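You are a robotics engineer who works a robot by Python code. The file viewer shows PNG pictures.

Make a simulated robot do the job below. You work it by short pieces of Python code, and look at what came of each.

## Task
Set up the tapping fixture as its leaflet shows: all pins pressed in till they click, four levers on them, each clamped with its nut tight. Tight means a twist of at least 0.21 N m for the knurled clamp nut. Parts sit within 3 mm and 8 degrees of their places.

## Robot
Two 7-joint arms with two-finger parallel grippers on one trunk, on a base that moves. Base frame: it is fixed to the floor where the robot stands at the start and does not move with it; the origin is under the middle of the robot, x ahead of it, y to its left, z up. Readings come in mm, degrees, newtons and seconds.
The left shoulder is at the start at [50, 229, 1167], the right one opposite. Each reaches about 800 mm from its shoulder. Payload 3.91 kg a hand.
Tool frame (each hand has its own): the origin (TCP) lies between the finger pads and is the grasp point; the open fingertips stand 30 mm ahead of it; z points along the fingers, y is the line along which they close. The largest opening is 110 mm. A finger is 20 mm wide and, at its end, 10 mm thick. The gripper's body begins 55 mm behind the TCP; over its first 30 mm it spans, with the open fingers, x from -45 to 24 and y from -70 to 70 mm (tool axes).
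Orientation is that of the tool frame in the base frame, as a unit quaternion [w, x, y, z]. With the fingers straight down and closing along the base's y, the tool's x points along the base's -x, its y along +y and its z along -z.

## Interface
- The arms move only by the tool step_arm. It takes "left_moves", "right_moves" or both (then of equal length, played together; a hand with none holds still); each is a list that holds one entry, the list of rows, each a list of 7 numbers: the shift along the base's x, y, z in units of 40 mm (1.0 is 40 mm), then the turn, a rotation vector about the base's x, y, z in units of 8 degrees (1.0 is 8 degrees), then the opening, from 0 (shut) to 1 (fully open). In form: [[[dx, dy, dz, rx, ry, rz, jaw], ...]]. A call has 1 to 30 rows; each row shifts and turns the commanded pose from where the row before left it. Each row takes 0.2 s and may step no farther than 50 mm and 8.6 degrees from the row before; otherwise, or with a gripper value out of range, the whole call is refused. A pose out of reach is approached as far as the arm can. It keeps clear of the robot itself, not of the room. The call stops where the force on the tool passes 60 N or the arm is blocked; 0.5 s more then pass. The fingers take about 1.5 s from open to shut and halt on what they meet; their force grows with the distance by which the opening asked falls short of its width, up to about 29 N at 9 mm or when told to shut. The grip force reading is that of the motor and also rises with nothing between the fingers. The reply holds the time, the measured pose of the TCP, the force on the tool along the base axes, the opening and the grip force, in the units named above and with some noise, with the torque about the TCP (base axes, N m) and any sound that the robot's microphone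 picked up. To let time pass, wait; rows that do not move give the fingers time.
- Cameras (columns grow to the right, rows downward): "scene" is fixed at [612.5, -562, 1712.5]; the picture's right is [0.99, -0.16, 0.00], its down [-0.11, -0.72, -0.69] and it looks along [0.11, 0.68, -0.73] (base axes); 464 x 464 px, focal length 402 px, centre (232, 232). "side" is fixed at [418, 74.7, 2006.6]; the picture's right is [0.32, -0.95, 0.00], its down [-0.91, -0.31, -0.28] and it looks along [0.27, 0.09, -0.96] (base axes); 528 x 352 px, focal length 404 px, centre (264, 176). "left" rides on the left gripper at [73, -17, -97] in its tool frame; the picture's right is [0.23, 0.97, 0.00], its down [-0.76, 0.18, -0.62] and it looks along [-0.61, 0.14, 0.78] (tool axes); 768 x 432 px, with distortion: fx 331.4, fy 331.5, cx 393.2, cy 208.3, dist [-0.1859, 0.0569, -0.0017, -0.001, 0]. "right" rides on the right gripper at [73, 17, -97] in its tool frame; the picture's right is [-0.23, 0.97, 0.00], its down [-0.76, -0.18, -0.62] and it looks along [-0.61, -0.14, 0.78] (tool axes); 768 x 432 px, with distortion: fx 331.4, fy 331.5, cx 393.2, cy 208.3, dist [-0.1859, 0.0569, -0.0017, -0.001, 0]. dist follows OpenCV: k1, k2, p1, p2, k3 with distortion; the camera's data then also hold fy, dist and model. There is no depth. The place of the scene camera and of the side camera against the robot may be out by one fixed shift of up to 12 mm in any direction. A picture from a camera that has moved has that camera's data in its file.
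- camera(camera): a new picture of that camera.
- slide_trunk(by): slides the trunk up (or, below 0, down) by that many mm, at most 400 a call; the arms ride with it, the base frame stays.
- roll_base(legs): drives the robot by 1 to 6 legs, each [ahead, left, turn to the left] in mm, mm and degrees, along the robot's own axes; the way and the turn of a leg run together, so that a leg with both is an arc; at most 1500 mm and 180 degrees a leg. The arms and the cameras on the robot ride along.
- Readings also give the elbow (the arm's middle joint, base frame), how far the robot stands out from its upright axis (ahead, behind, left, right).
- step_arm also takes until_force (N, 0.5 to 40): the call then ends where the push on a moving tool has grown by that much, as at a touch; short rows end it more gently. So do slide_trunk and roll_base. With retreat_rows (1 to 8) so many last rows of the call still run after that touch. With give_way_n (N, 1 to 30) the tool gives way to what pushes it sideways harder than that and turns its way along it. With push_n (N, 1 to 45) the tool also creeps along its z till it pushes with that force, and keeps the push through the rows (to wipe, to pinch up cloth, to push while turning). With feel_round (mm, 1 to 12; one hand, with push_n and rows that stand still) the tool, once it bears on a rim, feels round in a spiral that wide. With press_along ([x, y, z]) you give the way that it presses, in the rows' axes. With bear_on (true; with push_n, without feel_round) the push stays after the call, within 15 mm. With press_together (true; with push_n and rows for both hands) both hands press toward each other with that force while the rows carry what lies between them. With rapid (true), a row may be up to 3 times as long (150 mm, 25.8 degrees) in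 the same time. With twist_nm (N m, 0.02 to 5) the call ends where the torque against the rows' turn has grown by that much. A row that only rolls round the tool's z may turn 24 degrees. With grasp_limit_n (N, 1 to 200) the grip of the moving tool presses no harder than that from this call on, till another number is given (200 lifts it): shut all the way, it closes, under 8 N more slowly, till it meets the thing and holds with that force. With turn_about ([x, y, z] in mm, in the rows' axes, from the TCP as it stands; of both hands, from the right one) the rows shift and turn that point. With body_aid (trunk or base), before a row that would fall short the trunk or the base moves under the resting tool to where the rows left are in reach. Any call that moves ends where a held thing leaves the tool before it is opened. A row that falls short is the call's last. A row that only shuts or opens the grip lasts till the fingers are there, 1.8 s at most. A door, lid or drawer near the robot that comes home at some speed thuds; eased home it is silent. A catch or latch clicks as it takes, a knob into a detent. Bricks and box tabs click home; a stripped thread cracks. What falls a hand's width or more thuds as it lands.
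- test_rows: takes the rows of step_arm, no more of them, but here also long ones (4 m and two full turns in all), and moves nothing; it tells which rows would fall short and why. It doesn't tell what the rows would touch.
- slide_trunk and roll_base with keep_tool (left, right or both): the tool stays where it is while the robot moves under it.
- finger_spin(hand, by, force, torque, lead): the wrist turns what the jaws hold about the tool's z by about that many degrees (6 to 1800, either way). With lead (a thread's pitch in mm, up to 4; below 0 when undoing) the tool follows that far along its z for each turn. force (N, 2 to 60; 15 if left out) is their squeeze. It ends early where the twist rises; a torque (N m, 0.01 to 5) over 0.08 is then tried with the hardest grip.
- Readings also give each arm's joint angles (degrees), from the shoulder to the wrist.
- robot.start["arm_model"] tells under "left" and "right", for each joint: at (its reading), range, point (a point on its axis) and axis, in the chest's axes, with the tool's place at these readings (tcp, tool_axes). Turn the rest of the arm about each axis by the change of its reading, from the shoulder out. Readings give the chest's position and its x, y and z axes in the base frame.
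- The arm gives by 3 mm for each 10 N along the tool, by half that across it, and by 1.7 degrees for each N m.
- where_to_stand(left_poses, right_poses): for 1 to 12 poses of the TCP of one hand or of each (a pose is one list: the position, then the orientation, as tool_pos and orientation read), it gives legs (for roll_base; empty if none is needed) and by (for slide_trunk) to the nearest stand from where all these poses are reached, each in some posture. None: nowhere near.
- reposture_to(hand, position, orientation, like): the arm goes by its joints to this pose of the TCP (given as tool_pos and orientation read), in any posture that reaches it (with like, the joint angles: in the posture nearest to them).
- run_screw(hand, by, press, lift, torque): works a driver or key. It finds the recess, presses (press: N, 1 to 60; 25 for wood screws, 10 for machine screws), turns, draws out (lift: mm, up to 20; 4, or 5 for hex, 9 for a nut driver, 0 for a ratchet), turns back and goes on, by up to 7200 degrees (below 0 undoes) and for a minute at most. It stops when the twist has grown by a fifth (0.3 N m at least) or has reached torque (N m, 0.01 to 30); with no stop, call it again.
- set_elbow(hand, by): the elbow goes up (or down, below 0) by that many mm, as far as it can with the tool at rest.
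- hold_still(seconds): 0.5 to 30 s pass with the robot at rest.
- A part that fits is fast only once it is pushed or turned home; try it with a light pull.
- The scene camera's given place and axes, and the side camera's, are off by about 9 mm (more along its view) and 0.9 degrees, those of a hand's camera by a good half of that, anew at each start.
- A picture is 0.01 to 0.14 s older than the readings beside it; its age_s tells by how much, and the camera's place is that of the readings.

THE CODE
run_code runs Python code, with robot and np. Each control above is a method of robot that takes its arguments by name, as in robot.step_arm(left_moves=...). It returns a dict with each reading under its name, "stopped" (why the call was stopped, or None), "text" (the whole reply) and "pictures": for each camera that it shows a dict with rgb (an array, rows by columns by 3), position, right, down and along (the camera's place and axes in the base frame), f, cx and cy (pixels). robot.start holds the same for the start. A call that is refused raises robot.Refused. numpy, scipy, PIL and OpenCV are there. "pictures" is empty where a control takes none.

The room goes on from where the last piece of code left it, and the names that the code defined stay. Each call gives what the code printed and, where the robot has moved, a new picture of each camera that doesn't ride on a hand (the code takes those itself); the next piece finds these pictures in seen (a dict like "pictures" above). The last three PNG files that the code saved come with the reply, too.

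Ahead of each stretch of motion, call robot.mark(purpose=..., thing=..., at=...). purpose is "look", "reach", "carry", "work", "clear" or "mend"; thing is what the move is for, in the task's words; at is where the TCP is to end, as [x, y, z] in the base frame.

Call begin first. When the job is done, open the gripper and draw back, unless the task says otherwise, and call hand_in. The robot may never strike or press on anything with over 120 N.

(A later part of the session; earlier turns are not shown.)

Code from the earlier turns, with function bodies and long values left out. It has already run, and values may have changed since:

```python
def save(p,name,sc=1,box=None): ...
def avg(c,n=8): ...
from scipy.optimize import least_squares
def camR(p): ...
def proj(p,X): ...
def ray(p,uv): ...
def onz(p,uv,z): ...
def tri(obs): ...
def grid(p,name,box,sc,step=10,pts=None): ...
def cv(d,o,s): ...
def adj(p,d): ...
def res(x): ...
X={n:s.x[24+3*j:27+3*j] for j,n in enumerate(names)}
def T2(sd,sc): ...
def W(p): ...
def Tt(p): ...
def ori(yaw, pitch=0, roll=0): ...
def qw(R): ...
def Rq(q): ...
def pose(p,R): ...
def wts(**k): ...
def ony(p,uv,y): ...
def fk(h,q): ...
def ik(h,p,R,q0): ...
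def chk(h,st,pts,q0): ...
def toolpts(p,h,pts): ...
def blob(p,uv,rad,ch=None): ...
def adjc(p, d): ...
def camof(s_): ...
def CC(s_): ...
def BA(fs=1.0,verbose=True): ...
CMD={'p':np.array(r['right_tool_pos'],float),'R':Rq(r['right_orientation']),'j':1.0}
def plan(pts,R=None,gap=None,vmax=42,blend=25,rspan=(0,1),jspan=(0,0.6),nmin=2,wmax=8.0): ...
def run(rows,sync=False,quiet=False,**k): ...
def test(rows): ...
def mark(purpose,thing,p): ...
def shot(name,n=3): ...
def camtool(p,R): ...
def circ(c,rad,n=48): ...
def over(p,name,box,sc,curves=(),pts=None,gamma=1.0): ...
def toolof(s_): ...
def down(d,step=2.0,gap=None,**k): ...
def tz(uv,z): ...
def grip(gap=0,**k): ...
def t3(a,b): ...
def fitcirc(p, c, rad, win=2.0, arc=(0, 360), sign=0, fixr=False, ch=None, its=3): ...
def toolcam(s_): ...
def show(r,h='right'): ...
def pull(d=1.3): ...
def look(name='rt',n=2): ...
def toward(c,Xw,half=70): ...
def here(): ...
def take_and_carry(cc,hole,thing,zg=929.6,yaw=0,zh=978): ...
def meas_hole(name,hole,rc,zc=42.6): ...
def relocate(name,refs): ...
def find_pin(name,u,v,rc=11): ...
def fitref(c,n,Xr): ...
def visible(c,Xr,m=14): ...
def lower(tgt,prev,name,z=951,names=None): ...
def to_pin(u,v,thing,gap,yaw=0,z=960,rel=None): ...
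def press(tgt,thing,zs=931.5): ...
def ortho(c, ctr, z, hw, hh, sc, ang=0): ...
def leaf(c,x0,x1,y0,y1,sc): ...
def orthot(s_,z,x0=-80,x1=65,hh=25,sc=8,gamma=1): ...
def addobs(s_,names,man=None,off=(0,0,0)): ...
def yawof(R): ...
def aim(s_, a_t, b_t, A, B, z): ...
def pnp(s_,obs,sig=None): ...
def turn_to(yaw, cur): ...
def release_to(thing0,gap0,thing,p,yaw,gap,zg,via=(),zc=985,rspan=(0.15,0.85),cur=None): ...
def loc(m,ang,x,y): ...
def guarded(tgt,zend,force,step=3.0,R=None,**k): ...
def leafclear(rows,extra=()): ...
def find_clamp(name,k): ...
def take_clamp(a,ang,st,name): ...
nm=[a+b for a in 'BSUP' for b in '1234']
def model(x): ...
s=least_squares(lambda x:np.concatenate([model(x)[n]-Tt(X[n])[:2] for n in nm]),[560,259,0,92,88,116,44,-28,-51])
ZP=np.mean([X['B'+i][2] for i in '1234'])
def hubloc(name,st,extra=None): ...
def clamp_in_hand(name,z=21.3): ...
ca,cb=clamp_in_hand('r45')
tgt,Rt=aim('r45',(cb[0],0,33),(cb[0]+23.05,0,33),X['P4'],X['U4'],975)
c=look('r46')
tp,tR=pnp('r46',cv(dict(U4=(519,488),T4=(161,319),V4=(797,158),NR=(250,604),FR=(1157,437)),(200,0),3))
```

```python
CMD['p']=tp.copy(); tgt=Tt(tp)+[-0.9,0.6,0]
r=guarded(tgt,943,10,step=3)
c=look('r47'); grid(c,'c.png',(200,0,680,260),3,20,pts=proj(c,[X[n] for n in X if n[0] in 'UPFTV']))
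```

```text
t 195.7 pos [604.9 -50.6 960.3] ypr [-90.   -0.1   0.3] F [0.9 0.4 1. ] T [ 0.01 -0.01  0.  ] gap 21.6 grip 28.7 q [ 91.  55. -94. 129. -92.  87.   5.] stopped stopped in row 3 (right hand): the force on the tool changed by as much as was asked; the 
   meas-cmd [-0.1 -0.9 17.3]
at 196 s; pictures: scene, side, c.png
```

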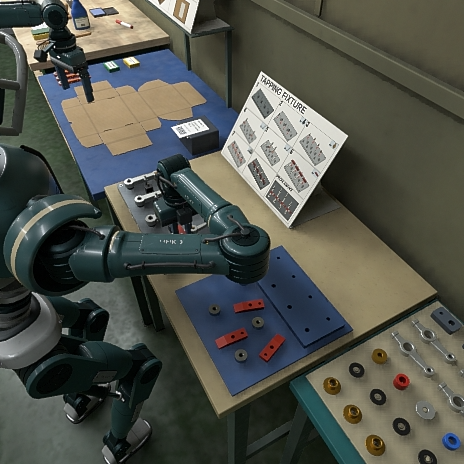

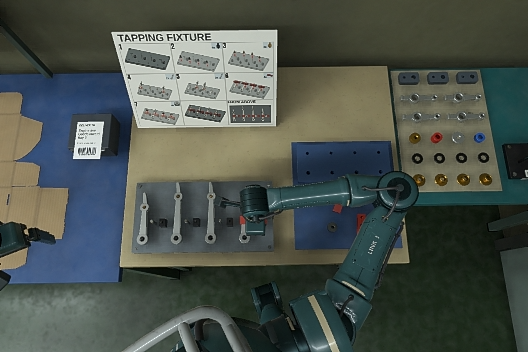

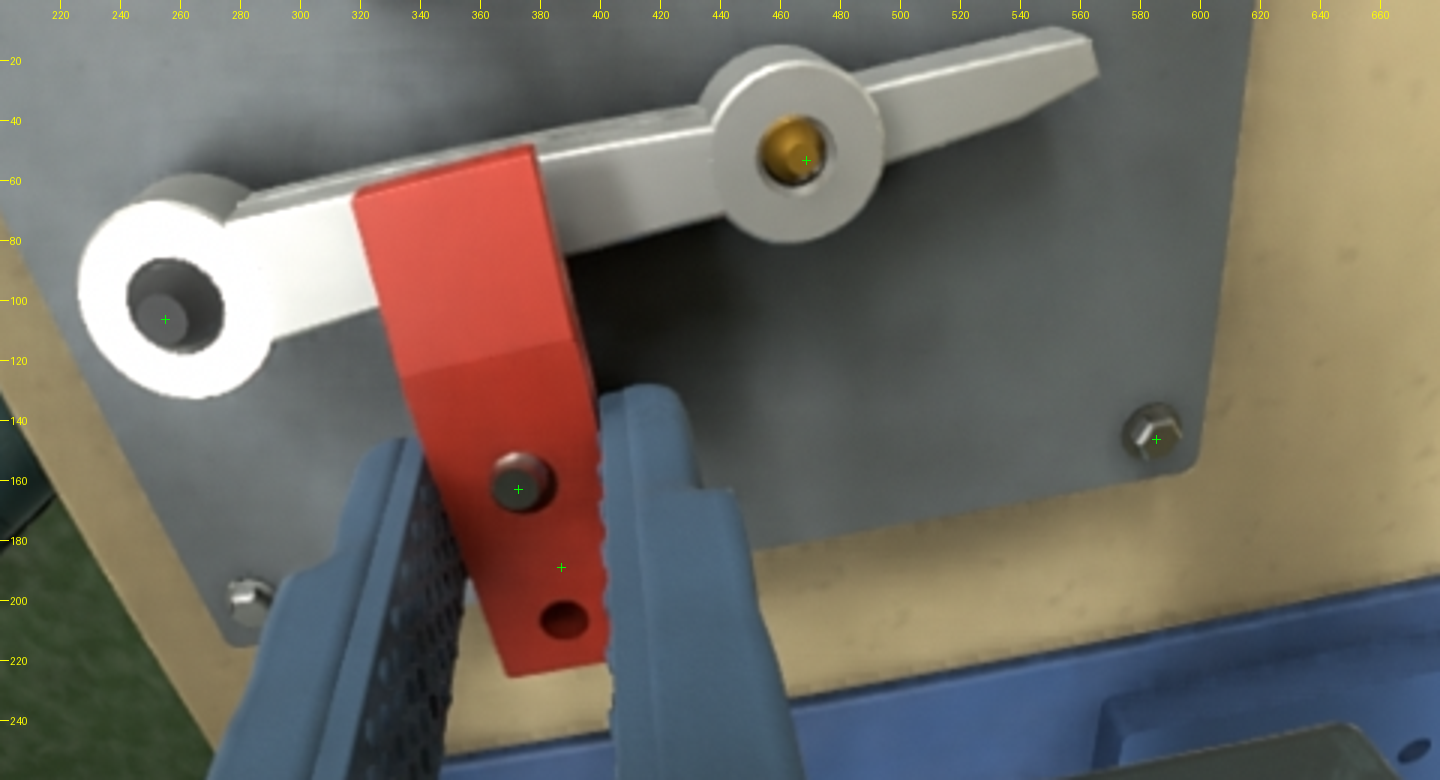

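```python
def feel(rad=2,push=8,n=3):
    p0=CMD['p'].copy(); R=CMD['R']
    r=run([[0,0,0,0,0,0,CMD['j']]]*n,push_n=push,feel_round=rad); print([l for l in r['text'].split('\n')[-3:]])
    CMD['p']=np.array(r['right_tool_pos'],float); CMD['R']=R; return r
r=feel(2,8)
c=look('r47'); grid(c,'c.png',(200,0,680,260),3,20,pts=proj(c,[X[n] for n in X if n[0] in 'UPFTV']))
```

```text
t 199.1 pos [604.8 -49.8 951. ] ypr [-90.    0.1   0.1] F [ 0.1 -0.5  4.1] T [0.04 0.01 0.  ] gap 21.6 grip 28.9 q [ 90.  54. -95. 129. -94.  86.   6.] stopped stopped in row 3 (right hand): it sank and bears again, or is held from two sides; the com
   extra {'the right tool went since the first touch': [-0.8, 1.2, -11.0]}
   meas-cmd [-0.6 -0.1 -9. ]
['chest position: [203.2, 73.8, 1165.1]', 'chest axes: [[0.7537, 0.6573, 0.0], [-0.6573, 0.7537, 0.0], [0.0, 0.0, 1.0]]', 'stopped in row 3 (right hand): it sank and bears again, or is held from two sides; the commanded pose is now the measured one']
at 199 s; pictures: scene, side, c.png
```

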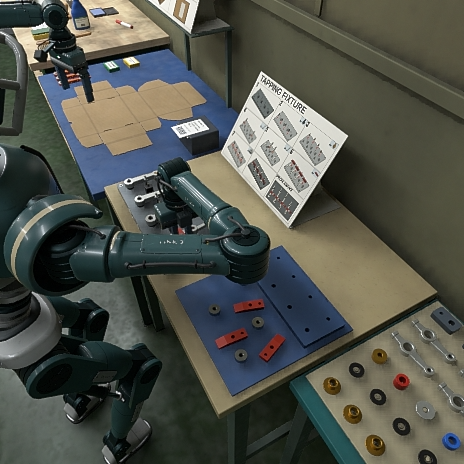

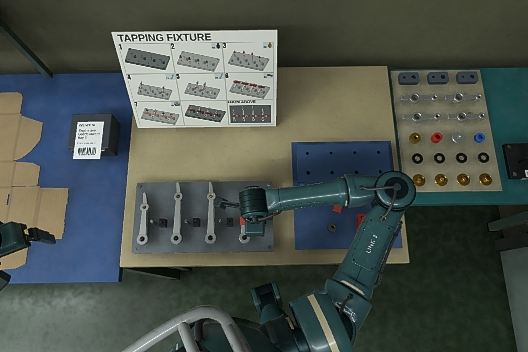

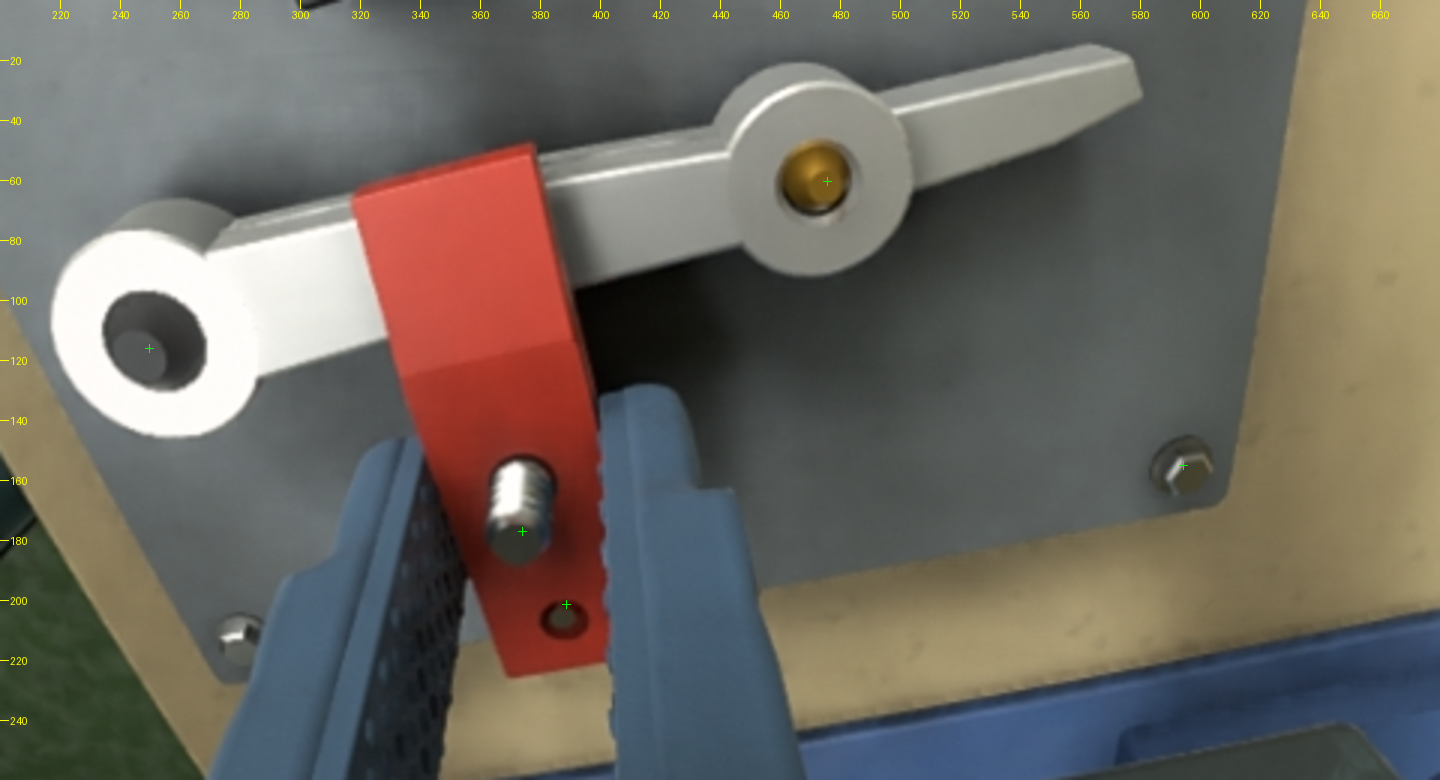

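```python
def next_clamp(k,st,n1,n2):
    a=Tt(X[k+'m']); d=a-Tt(X[k+'e']); ang=np.degrees(np.arctan2(d[1],d[0])); g=loc(a,ang,-3,0); yaw=(ang-180+270)%360-270
    release_to('clamp',33,'clamp',(g[0],g[1],948),yaw,38,908,zc=988)
    look(n1); a,ang=find_clamp(n1,k); take_clamp(a,ang,st,n2)
    c=CC(n2); grid(c,'c.png',(200,0,700,300),3,20,pts=proj(c,[X[n] for n in X if n[0] in 'UPFTV']))
next_clamp('C2','3','r48','r49'); ca,cb=clamp_in_hand('r49')
```

```text
t 200.1 pos [604.8 -49.9 951. ] ypr [-90.    0.1   0.1] F [0.  0.1 0. ] T [-0.04 -0.01 -0.01] gap 32.6 grip 0.0 q [ 90.  54. -95. 129. -94.  86.   6.] stopped 
   meas-cmd [-0.1 -1.   0.1]
16 rows: every row is in reach
t 203.8 pos [ 672.1 -291.2  947.1] ypr [-17.7  -0.3   0. ] F [ 0.5 -1.2 -0.2] T [-0.01 -0.02  0.  ] gap 38.6 grip 0.0 q [  85.   96.  -91.  119.  -93.   84. -117.] stopped 
   meas-cmd [-2.   0.3 -0.9]
clamp [ 670.5 -290.2  887.3] 4.46 0.04 [ 692.4 -297.6  887.3] 3.58 0.08 dist 23.05 ang 161.2
t 204.8 pos [ 672.5 -292.2  906.8] ypr [-18.7  -0.3   0. ] F [0.4 0.7 0. ] T [-0.01 -0.01 -0.07] gap 34.6 grip 0.0 q [  81.   94.  -95.  118.  -96.   77. -116.] stopped 
   meas-cmd [-0.9 -1.  -1.7]
t 205.6 pos [ 671.6 -292.2  906.7] ypr [-19.1  -0.2  -0.1] F [ 0.1  0.1 -0. ] T [-0.02 -0.02 -0.02] gap 21.9 grip 28.9 q [  81.   94.  -95.  118.  -96.   77. -115.] stopped 
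   meas-cmd [-1.7 -1.  -1.8]
14 rows: every row is in reach
t 208.8 pos [606.3  41.1 981.1] ypr [-90.   -0.2  -0. ] F [-0.7  0.5 -1.8] T [0.02 0.05 0.02] gap 21.9 grip 28.8 q [ 93.  36. -92. 117. -88.  89.  12.] stopped 
   meas-cmd [ 1.4 -2.7 -0.9]
(array([ 2.51607259, -0.25988695, 21.3       ]), np.float64(4.45), 0.09487266804615313) (array([-20.6778614 ,  -0.22882327,  21.3       ]), np.float64(3.5868629720542904), 0.044218116613626623)
at 209 s; pictures: scene, side, a.png, c.png
```

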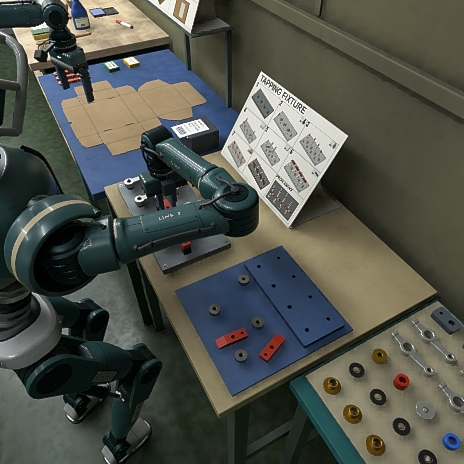

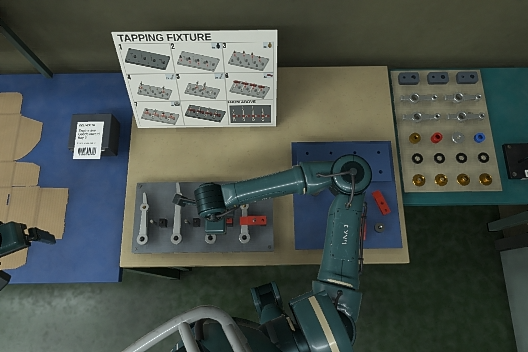

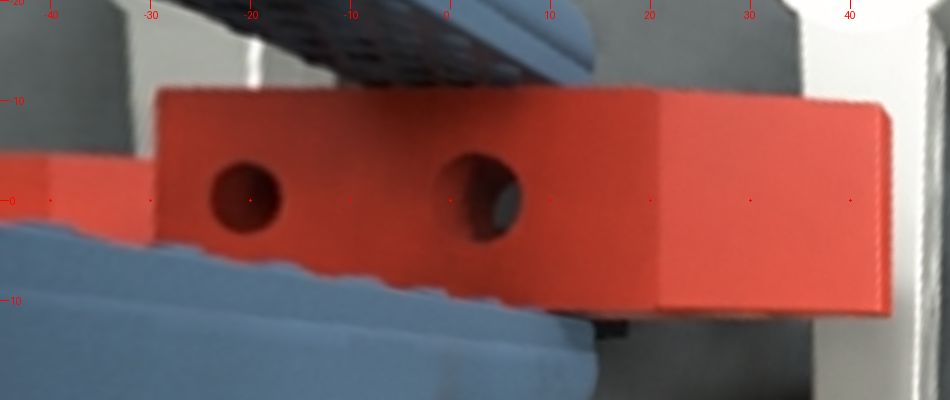

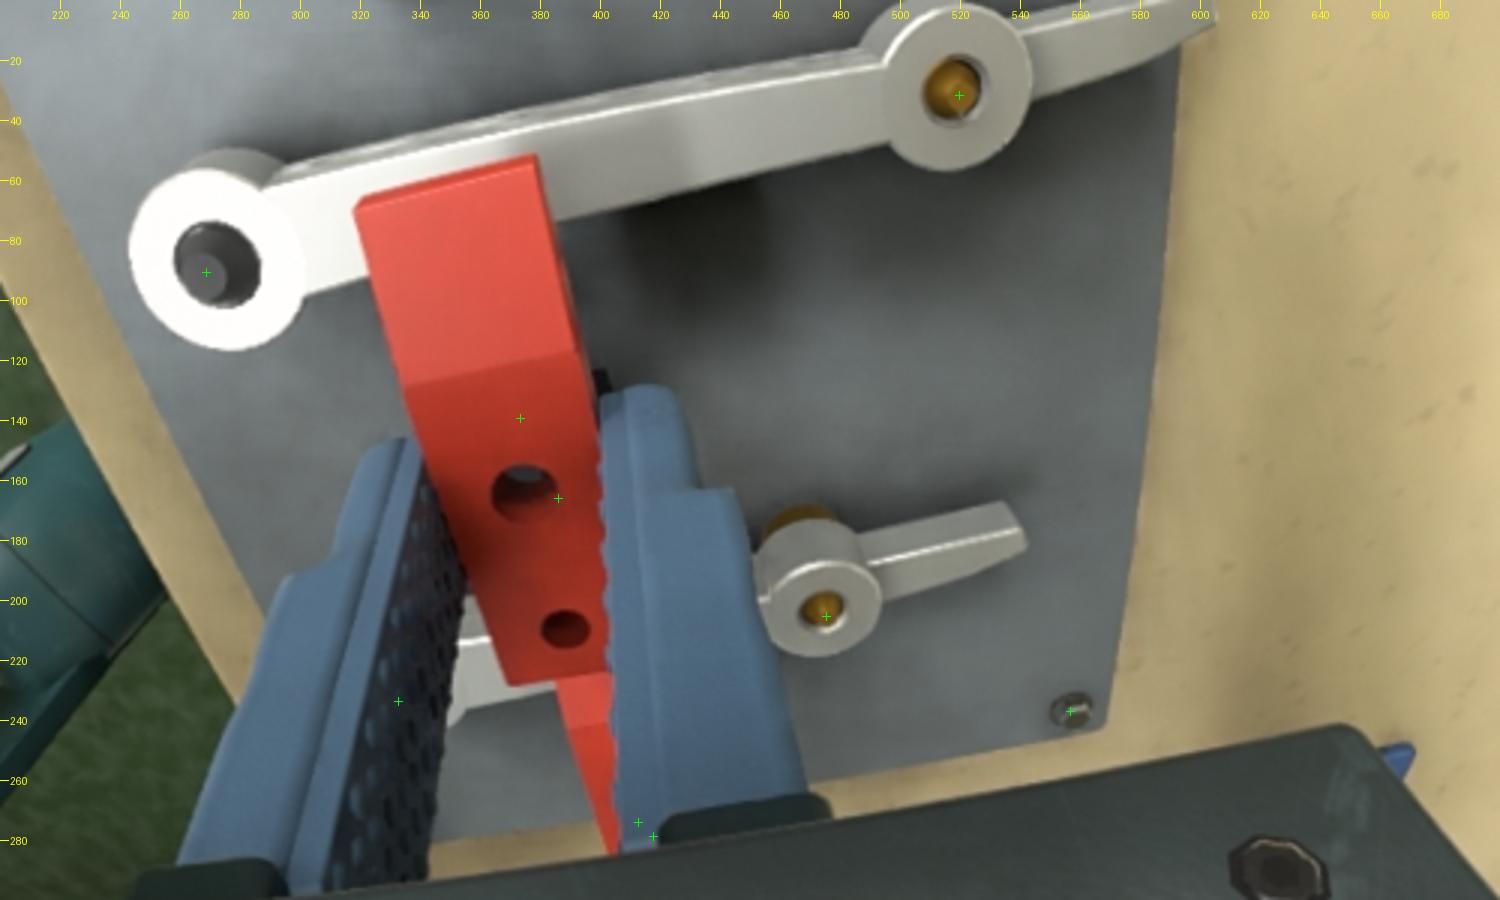

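```python
for i in '1234': X['V'+i][2]=ZP+26
def set_clamp(name,st,ob,n2):
    tp,tR=hubloc(name,st,cv(ob,(200,0),3))
    ca,cb=clamp_in_hand(name); z=21.3+cb[1]/0.19; ca,cb=clamp_in_hand(name,z)
    tgt,Rt=aim(name,(cb[0],0,z+12),(cb[0]+23.1,0,z+12),X['P'+st],X['U'+st],975); assert np.linalg.norm(tgt[:2]-here()[:2])<5
    zs=928.7+z; mark('work','clamp',(tgt[0],tgt[1],zs))
    r=guarded(tgt,zs-6,7,step=3.5,R=Rt)
    if r['right_tool_pos'][2]>zs+3.5: r=feel(2.5,8)
    print('expected seat',zs)
    c=look(n2); grid(c,'b.png',(200,0,680,260),3,20)
    return abs(r['right_tool_pos'][2]-zs)<3
ok=set_clamp('r49','3',dict(T3=(203,276),V3=(955,93),V4=(822,614),FR=(1073,713)),'r50'); print(ok)
```

```text
H3 [0.47 0.88 0.  ] 14.53 0.06
h3 [-0.31 -0.35  0.  ] 12.26 0.06
pnp [606.36  42.97 980.57] [-90.21  -0.21  -0.01] {'T3': [0.3, 0.0], 'V3': [0.1, 0.7], 'V4': [0.8, -0.1], 'FR': [-0.8, 0.1], 'H3': [-0.7, -0.9]}
(array([ 2.51607259, -0.25988695, 21.3       ]), np.float64(4.45), 0.09487266804615313) (array([-20.6778614 ,  -0.22882327,  21.3       ]), np.float64(3.5868629720542904), 0.044218116613626623)
(array([ 3.1911373 , -0.01959584, 20.09566698]), np.float64(4.45), 0.06008698698213877) (array([-19.73459897,  -0.00017533,  20.09566698]), np.float64(3.5490970929123264), 0.04224982732262905)

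tool [606.36  42.97 980.57] [-90.21  -0.21  -0.01] target [604.76  43.46 975.  ] turn 0.25
t 211.6 pos [602.8  43.7 948.3] ypr [-90.   -0.2   0.1] F [-0.2  0.2  1.2] T [-0.04 -0.02  0.01] gap 21.9 grip 29.1 q [ 90.  36. -94. 117. -92.  86.  13.] stopped stopped in row 11 (right hand): the force on the tool changed by as much as was asked; the
   meas-cmd [-1.9  0.2  5.5]
expected seat 948.7956669770584
True
at 212 s; pictures: scene, side, b.png
```

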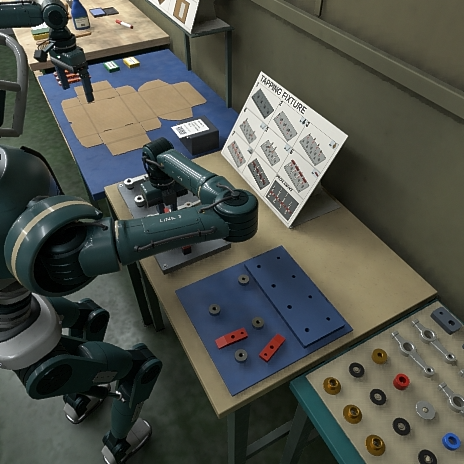

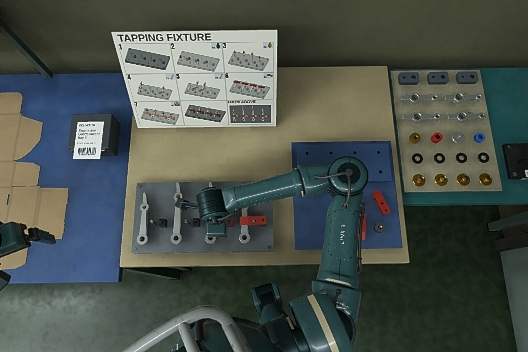

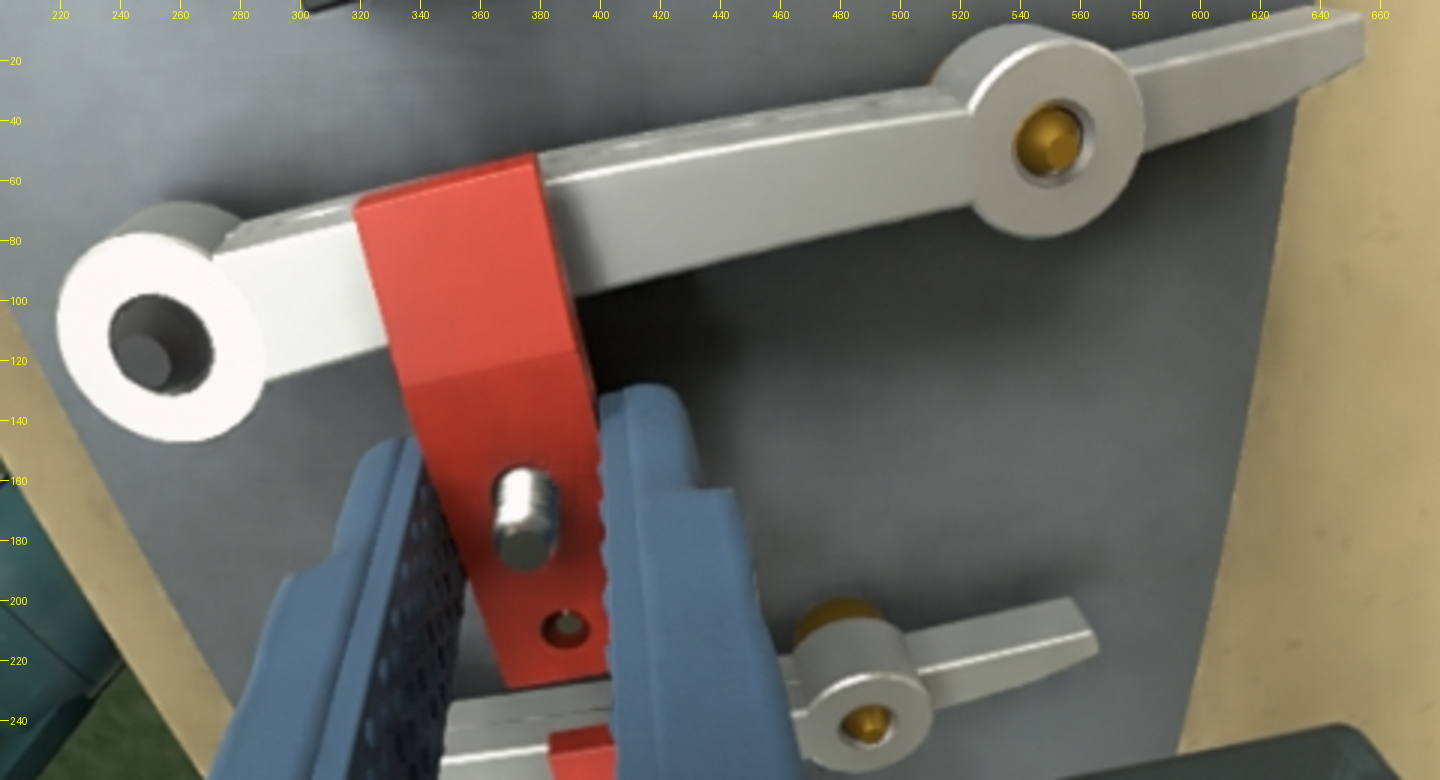

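```python
next_clamp('C3','2','r51','r52')
```

```text
t 212.2 pos [604.3  42.6 949.2] ypr [-90.   -0.1  -0.1] F [-0.   0.3  0.1] T [-0.02 -0.02  0.  ] gap 32.7 grip 0.0 q [ 90.  36. -94. 117. -92.  86.  13.] stopped 
   meas-cmd [ 0.4 -1.5  0.5]
18 rows: every row is in reach
t 216.3 pos [ 596.3 -344.9  948. ] ypr [-4.6  0.1  0.1] F [-0.6  0.9  0. ] T [-0.02  0.03  0.04] gap 35.9 grip 0.0 q [  91.  115.  -97.  130.  -94.   86. -139.] stopped 
   meas-cmd [-0.9  0.3  0. ]
clamp [ 594.  -345.   887.3] 4.43 0.05 [ 617.  -346.8  887.3] 3.56 0.04 dist 23.04 ang 175.6
t 217.4 pos [ 597.9 -345.8  909. ] ypr [-4.6  0.1  0.1] F [0.8 0.5 0.7] T [ 0.01 -0.04 -0.01] gap 35.9 grip 0.2 q [  88.  113. -103.  128.  -98.   78. -138.] stopped 
   meas-cmd [ 0.8 -0.6  0.5]
t 217.9 pos [ 597.8 -345.9  909. ] ypr [-4.6  0.2  0.2] F [ 0.5 -0.2 -0.1] T [-0.   -0.03 -0.01] gap 21.9 grip 28.9 q [  88.  113. -103.  128.  -98.   78. -138.] stopped 
   meas-cmd [ 0.8 -0.7  0.5]
16 rows: every row is in reach
t 221.6 pos [605.5 136.4 981.5] ypr [-90.3   0.1  -0.2] F [-0.5 -0.3 -0.7] T [-0.01  0.   -0.02] gap 21.9 grip 29.2 q [ 93.  18. -92. 100. -87.  89.  13.] stopped 
   meas-cmd [ 0.7  0.3 -0.5]
at 222 s; pictures: scene, side, a.png, c.png
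```

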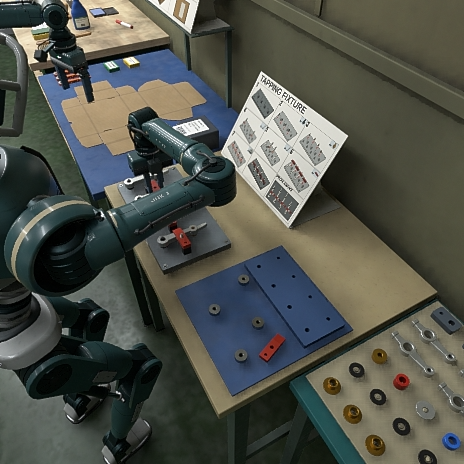

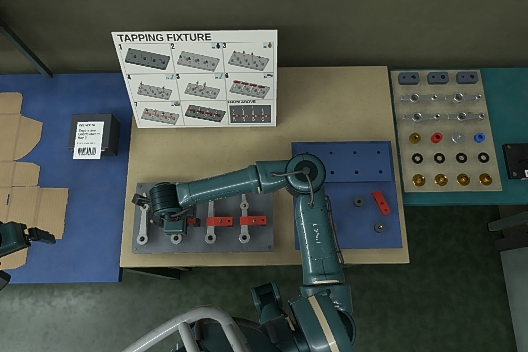

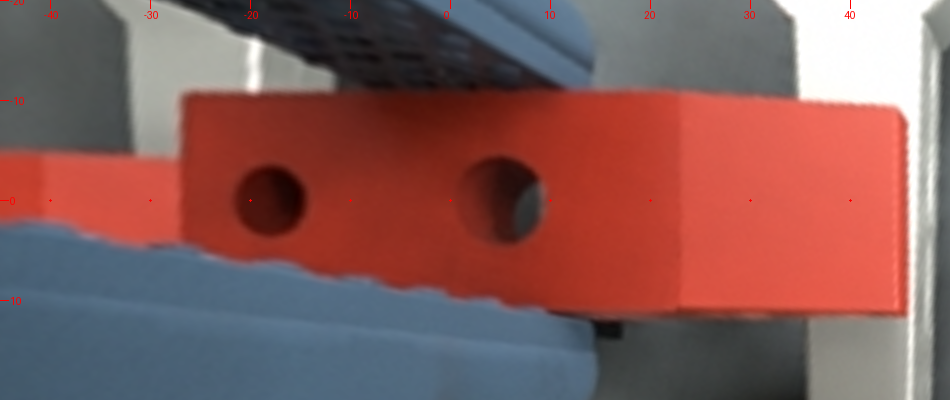

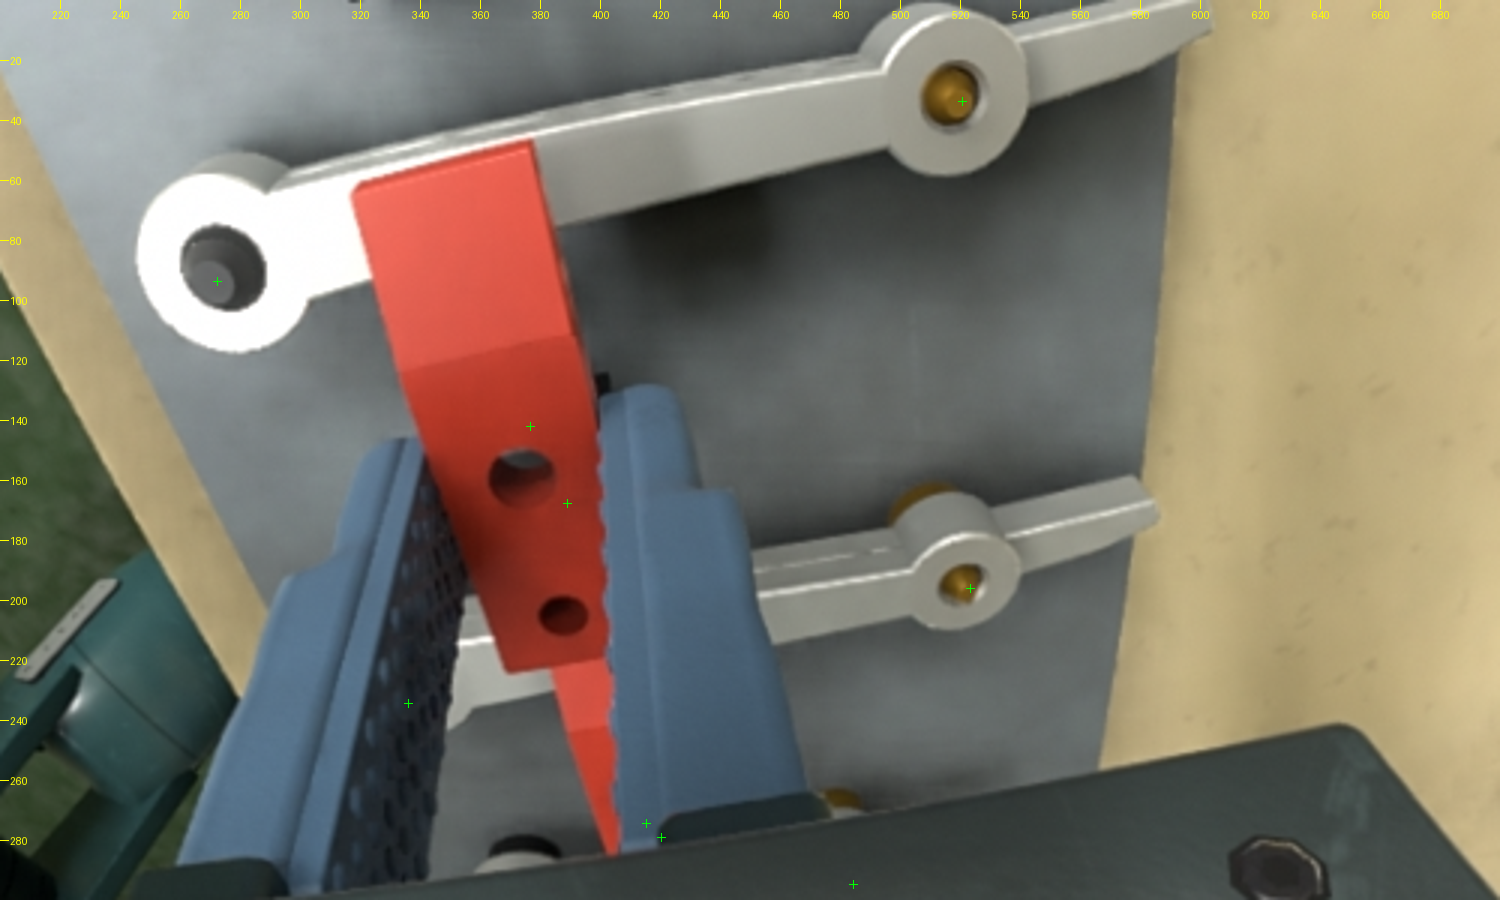

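```python
ok=set_clamp('r52','2',dict(T2=(210,283),V2=(956,103),V3=(966,589)),'r53'); print(ok)
if ok: next_clamp('C4','1','r54','r55')
```

```text
H2 [ 0.86 -0.41  0.  ] 14.58 0.07
h2 [ 0.87 -0.73  0.  ] 12.2 0.07
pnp [606.25 136.78 981.51] [-90.43   0.09  -0.19] {'T2': [0.4, -0.2], 'V2': [0.1, -0.4], 'V3': [-0.2, 0.1], 'H2': [-0.2, 0.5]}
(array([ 4.7731751 ,  0.00986062, 21.3       ]), np.float64(4.45), 0.05991955038534069) (array([-18.20745061,   0.07967176,  21.3       ]), np.float64(3.569414728522597), 0.03980900886019345)
(array([ 4.53724876, -0.07387456, 21.71932506]), np.float64(4.45), 0.058296916671912946) (array([-18.52627157,   0.00112301,  21.71932506]), np.float64(3.582868449495351), 0.04019482006216757)

tool [606.25 136.78 981.51] [-90.43   0.09  -0.19] target [604.86 134.6  975.  ] turn 0.48
t 224.4 pos [603.3 133.5 949.3] ypr [-89.6  -0.1   0.2] F [ 0.2 -0.3  1.4] T [ 0.01  0.02 -0.03] gap 21.9 grip 28.7 q [ 90.  19. -94. 101. -91.  86.  13.] stopped stopped in row 11 (right hand): the force on the tool changed by as much as was asked; the
   meas-cmd [-1.5 -1.1  4.9]
expected seat 950.4193250642209
True
t 225.2 pos [604.9 131.7 950.7] ypr [-89.6  -0.1   0.2] F [-0.3  1.  -0. ] T [ 0.04 -0.03  0.01] gap 32.5 grip 0.0 q [ 90.  19. -94. 101. -91.  86.  13.] stopped 
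   meas-cmd [-0.1 -2.4  1.1]
17 rows: every row is in reach
t 229.1 pos [ 652.9 -412.5  948.3] ypr [-156.8    0.     0.2] F [-0.3  0.   0.1] T [-0.    0.02 -0.03] gap 38.6 grip 0.0 q [ 92. 111. -96. 111. -92.  86.  -1.] stopped 
   meas-cmd [-1.5 -2.4  0.3]
clamp [ 657.6 -406.7  887.3] 4.4 0.05 [ 636.2 -415.3  887.3] 3.49 0.05 dist 23.13 ang 21.8
t 230.1 pos [ 656.9 -410.   907.3] ypr [-158.2    0.1   -0. ] F [ 0.8 -0.3  0.9] T [0.03 0.03 0.  ] gap 34.7 grip 0.1 q [  89.  108. -102.  110.  -94.   78.    1.] stopped 
   meas-cmd [ 2.1 -2.2 -1.2]
t 230.8 pos [ 656.8 -410.1  907.3] ypr [-158.2    0.     0.1] F [0.1 0.1 0.1] T [ 0.02 -0.03 -0.01] gap 21.9 grip 29.3 q [  89.  108. -102.  110.  -94.   78.    1.] stopped 
   meas-cmd [ 1.9 -2.2 -1.2]
20 rows: every row is in reach
t 235.1 pos [605.5 231.6 981.5] ypr [-90.1  -0.    0.2] F [ 0.5  0.  -1.3] T [0.04 0.01 0.  ] gap 21.9 grip 29.1 q [ 92.   1. -91.  78. -88.  89.   8.] stopped 
   meas-cmd [ 0.8  3.3 -0.5]
at 235 s; pictures: scene, side, b.png, a.png, c.png
```

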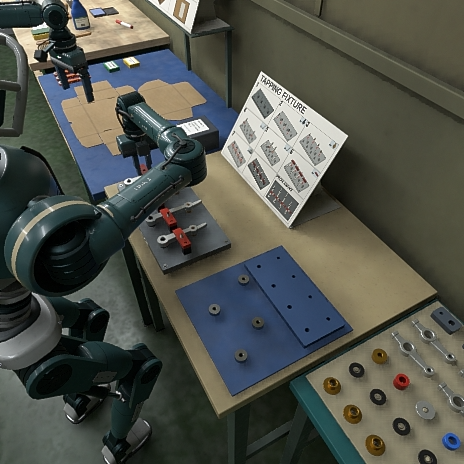

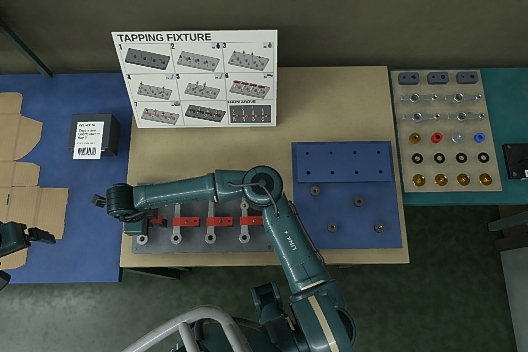

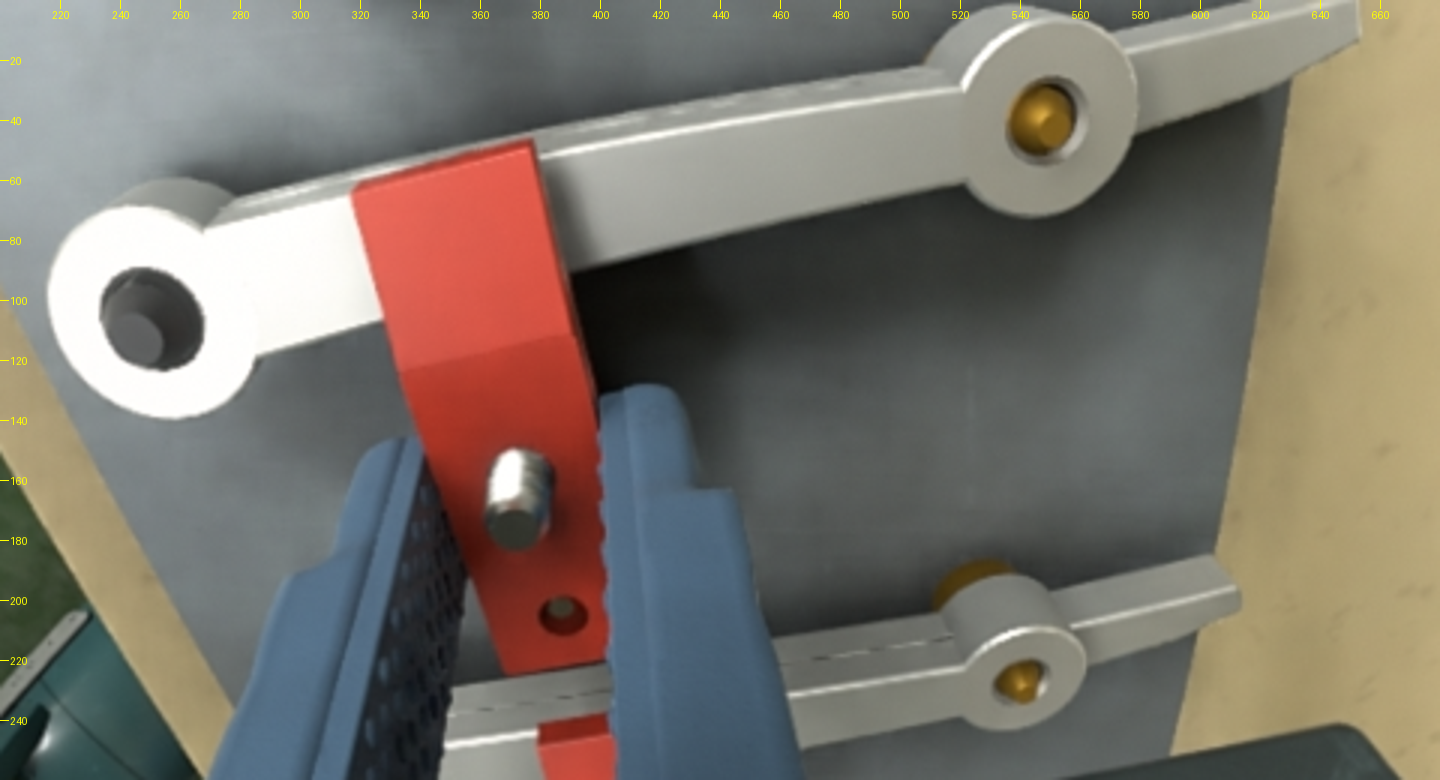

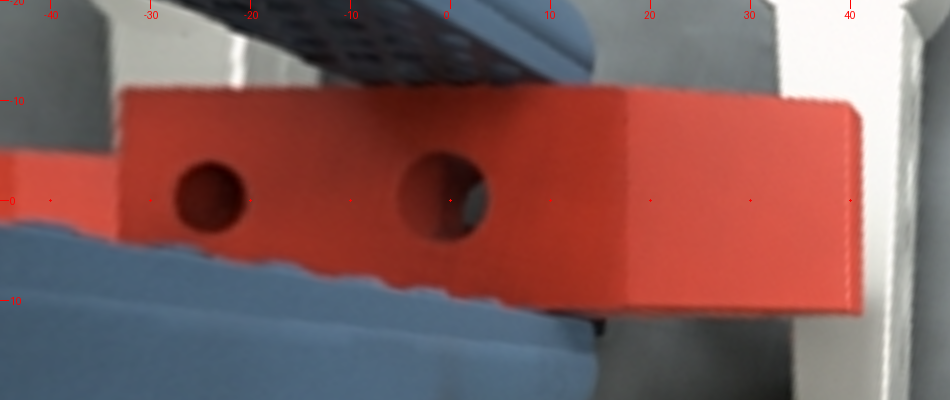

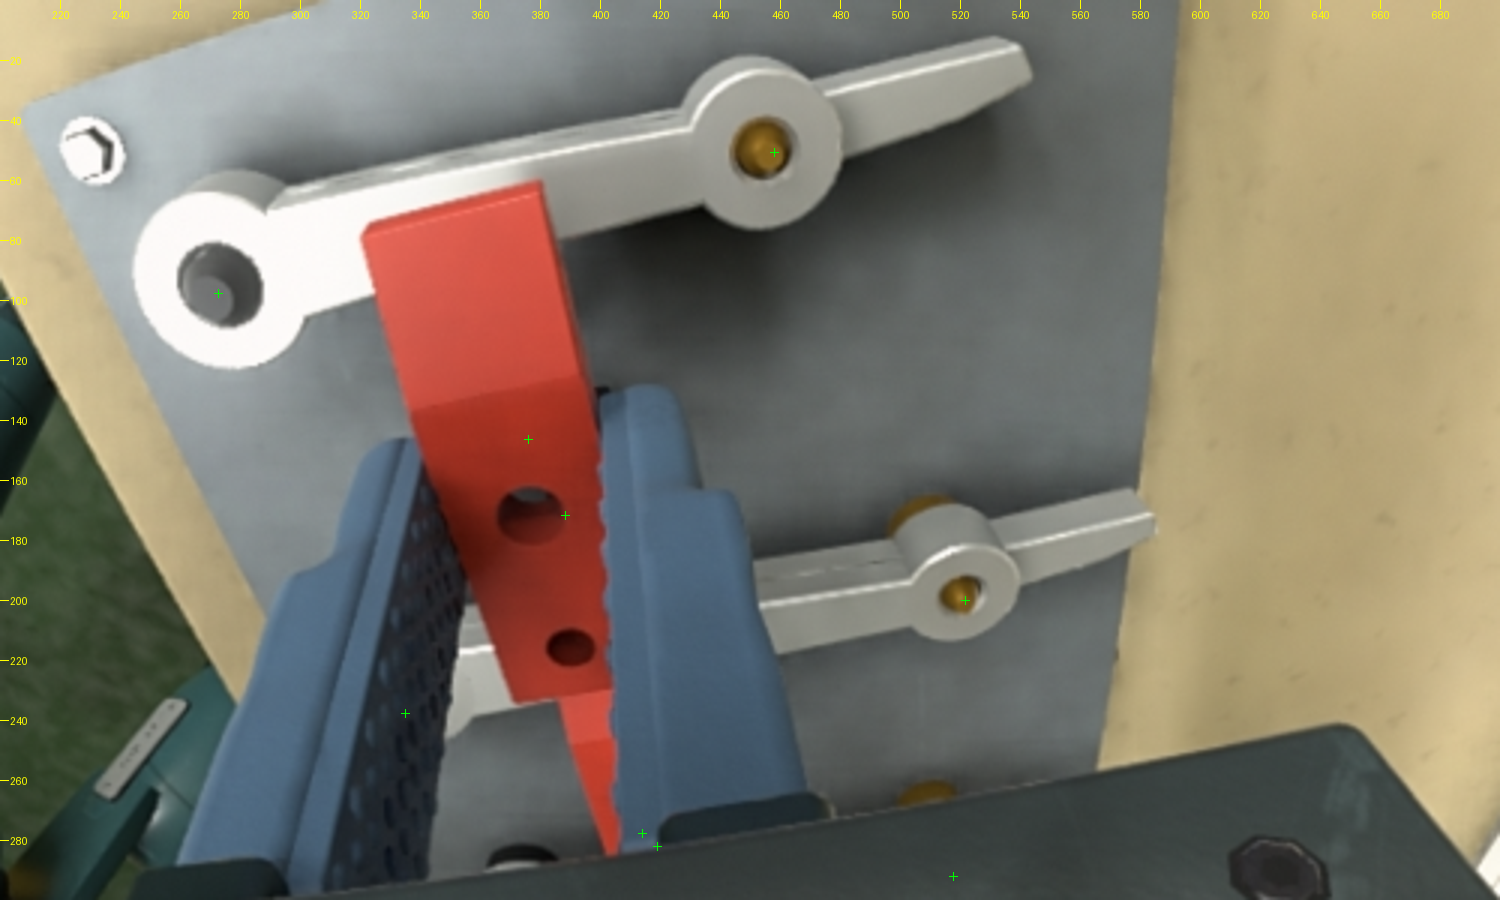

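```python
def clamp_in_hand(name,z=21.3):
    tc=toolcam(name); a=fitcirc(tc,(-0.5,-0.2,z),4.45,sign=1,win=2.5,ch=(1,0,0),fixr=True); b=fitcirc(tc,(-23.7,-0.2,z),3.5,sign=1,win=2.5,ch=(1,0,0)); print(a,b); return a[0],b[0]
ok=set_clamp('r55','1',dict(T1=(210,298),V1=(768,157),V2=(962,600)),'r56'); print(ok)
```

```text
H1 [1.96 0.5  0.  ] 14.52 0.06
h1 [ 1.35 -0.13  0.  ] 12.04 0.05
pnp [606.87 230.94 980.64] [-90.16  -0.16   0.19] {'T1': [0.1, 0.1], 'V1': [-0.1, -0.4], 'V2': [-0.4, 1.3], 'H1': [0.5, -0.5]}
(array([-0.8844212 , -0.34055849, 21.3       ]), np.float64(4.45), 0.11563198677971975) (array([-24.22651317,  -0.27249633,  21.3       ]), np.float64(3.6020478876625193), 0.04093884802794223)
(array([-0.0278066 , -0.06229188, 19.86580881]), np.float64(4.45), 0.06379046191243809) (array([-23.06012153,   0.00029446,  19.86580881]), np.float64(3.5559301387076165), 0.03934651689371327)

tool [606.87 230.94 980.64] [-90.16  -0.16   0.19] target [604.64 231.15 975.  ] turn 0.21
t 236.7 pos [602.4 228.5 972.5] ypr [-90.   -0.    0.2] F [-0.   0.5  0.3] T [ 0.05  0.02 -0.02] gap 21.9 grip 29.0 q [ 91.   1. -92.  79. -88.  88.   9.] stopped stopped in row 6 (right hand): the force on the tool changed by as much as was asked; the 
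   meas-cmd [-2.3 -2.7 29.9]
t 240.7 pos [603.6 228.9 959.4] ypr [-90.   -0.1   0.1] F [1.3 1.  4.7] T [ 0.02 -0.01  0.03] gap 21.9 grip 28.9 q [ 90.   1. -93.  79. -90.  87.   9.] stopped stopped in row 3 (right hand): it sank and bears again, or is held from two sides; the com
   extra {'the right tool went since the first touch': [0.5, 1.0, -12.7]}
   meas-cmd [ -1.1  -2.3 -13.1]
['chest position: [203.4, 72.7, 1162.8]', 'chest axes: [[0.7537, 0.6573, 0.0001], [-0.6573, 0.7537, 0.0], [0.0, 0.0, 1.0]]', 'stopped in row 3 (right hand): it sank and bears again, or is held from two sides; the commanded pose is now the measured one']
expected seat 948.5658088069732
False
at 241 s; pictures: scene, side, b.png
```

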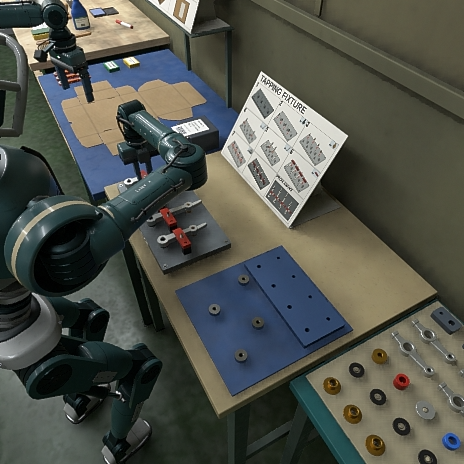

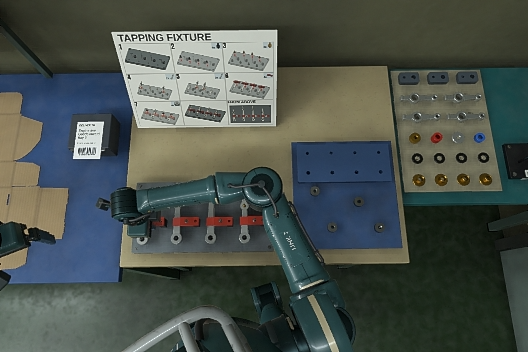

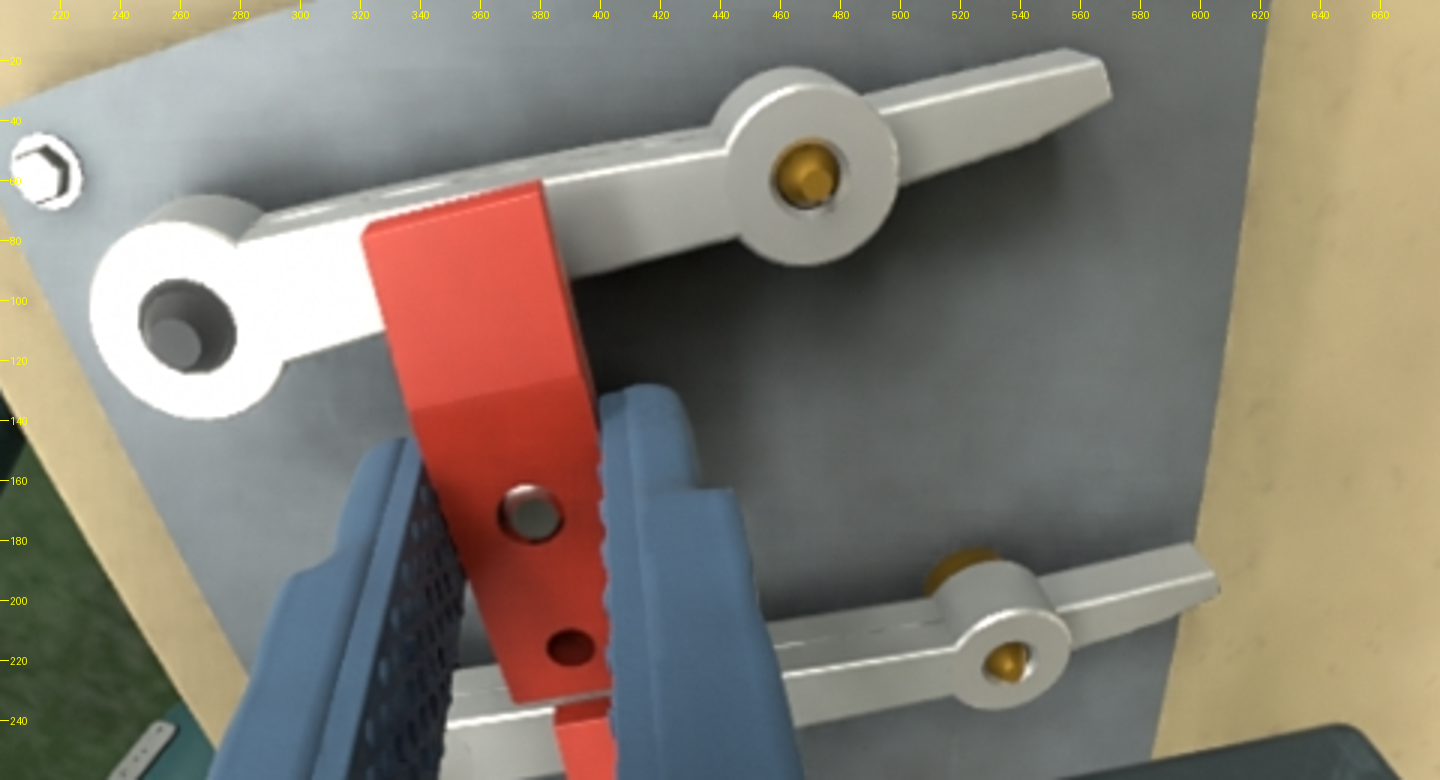

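```python
r=feel(2,8)
c=look('r57'); grid(c,'b.png',(200,0,680,260),3,20)
```

```text
t 243.6 pos [604.2 230.  948. ] ypr [-90.   -0.   -0.3] F [ 0.9 -0.1  4. ] T [ 0.01  0.04 -0.01] gap 21.9 grip 29.7 q [ 89.   1. -94.  78. -90.  86.   8.] stopped stopped in row 3 (right hand): it sank and bears again, or is held from two sides; the com
   extra {'the right tool went since the first touch': [0.0, 0.8, -11.0]}
   meas-cmd [  0.8   0.1 -11. ]
['chest position: [203.4, 72.7, 1162.8]', 'chest axes: [[0.7537, 0.6573, 0.0], [-0.6573, 0.7537, 0.0], [0.0, 0.0, 1.0]]', 'stopped in row 3 (right hand): it sank and bears again, or is held from two sides; the commanded pose is now the measured one']
at 244 s; pictures: scene, side, b.png
```

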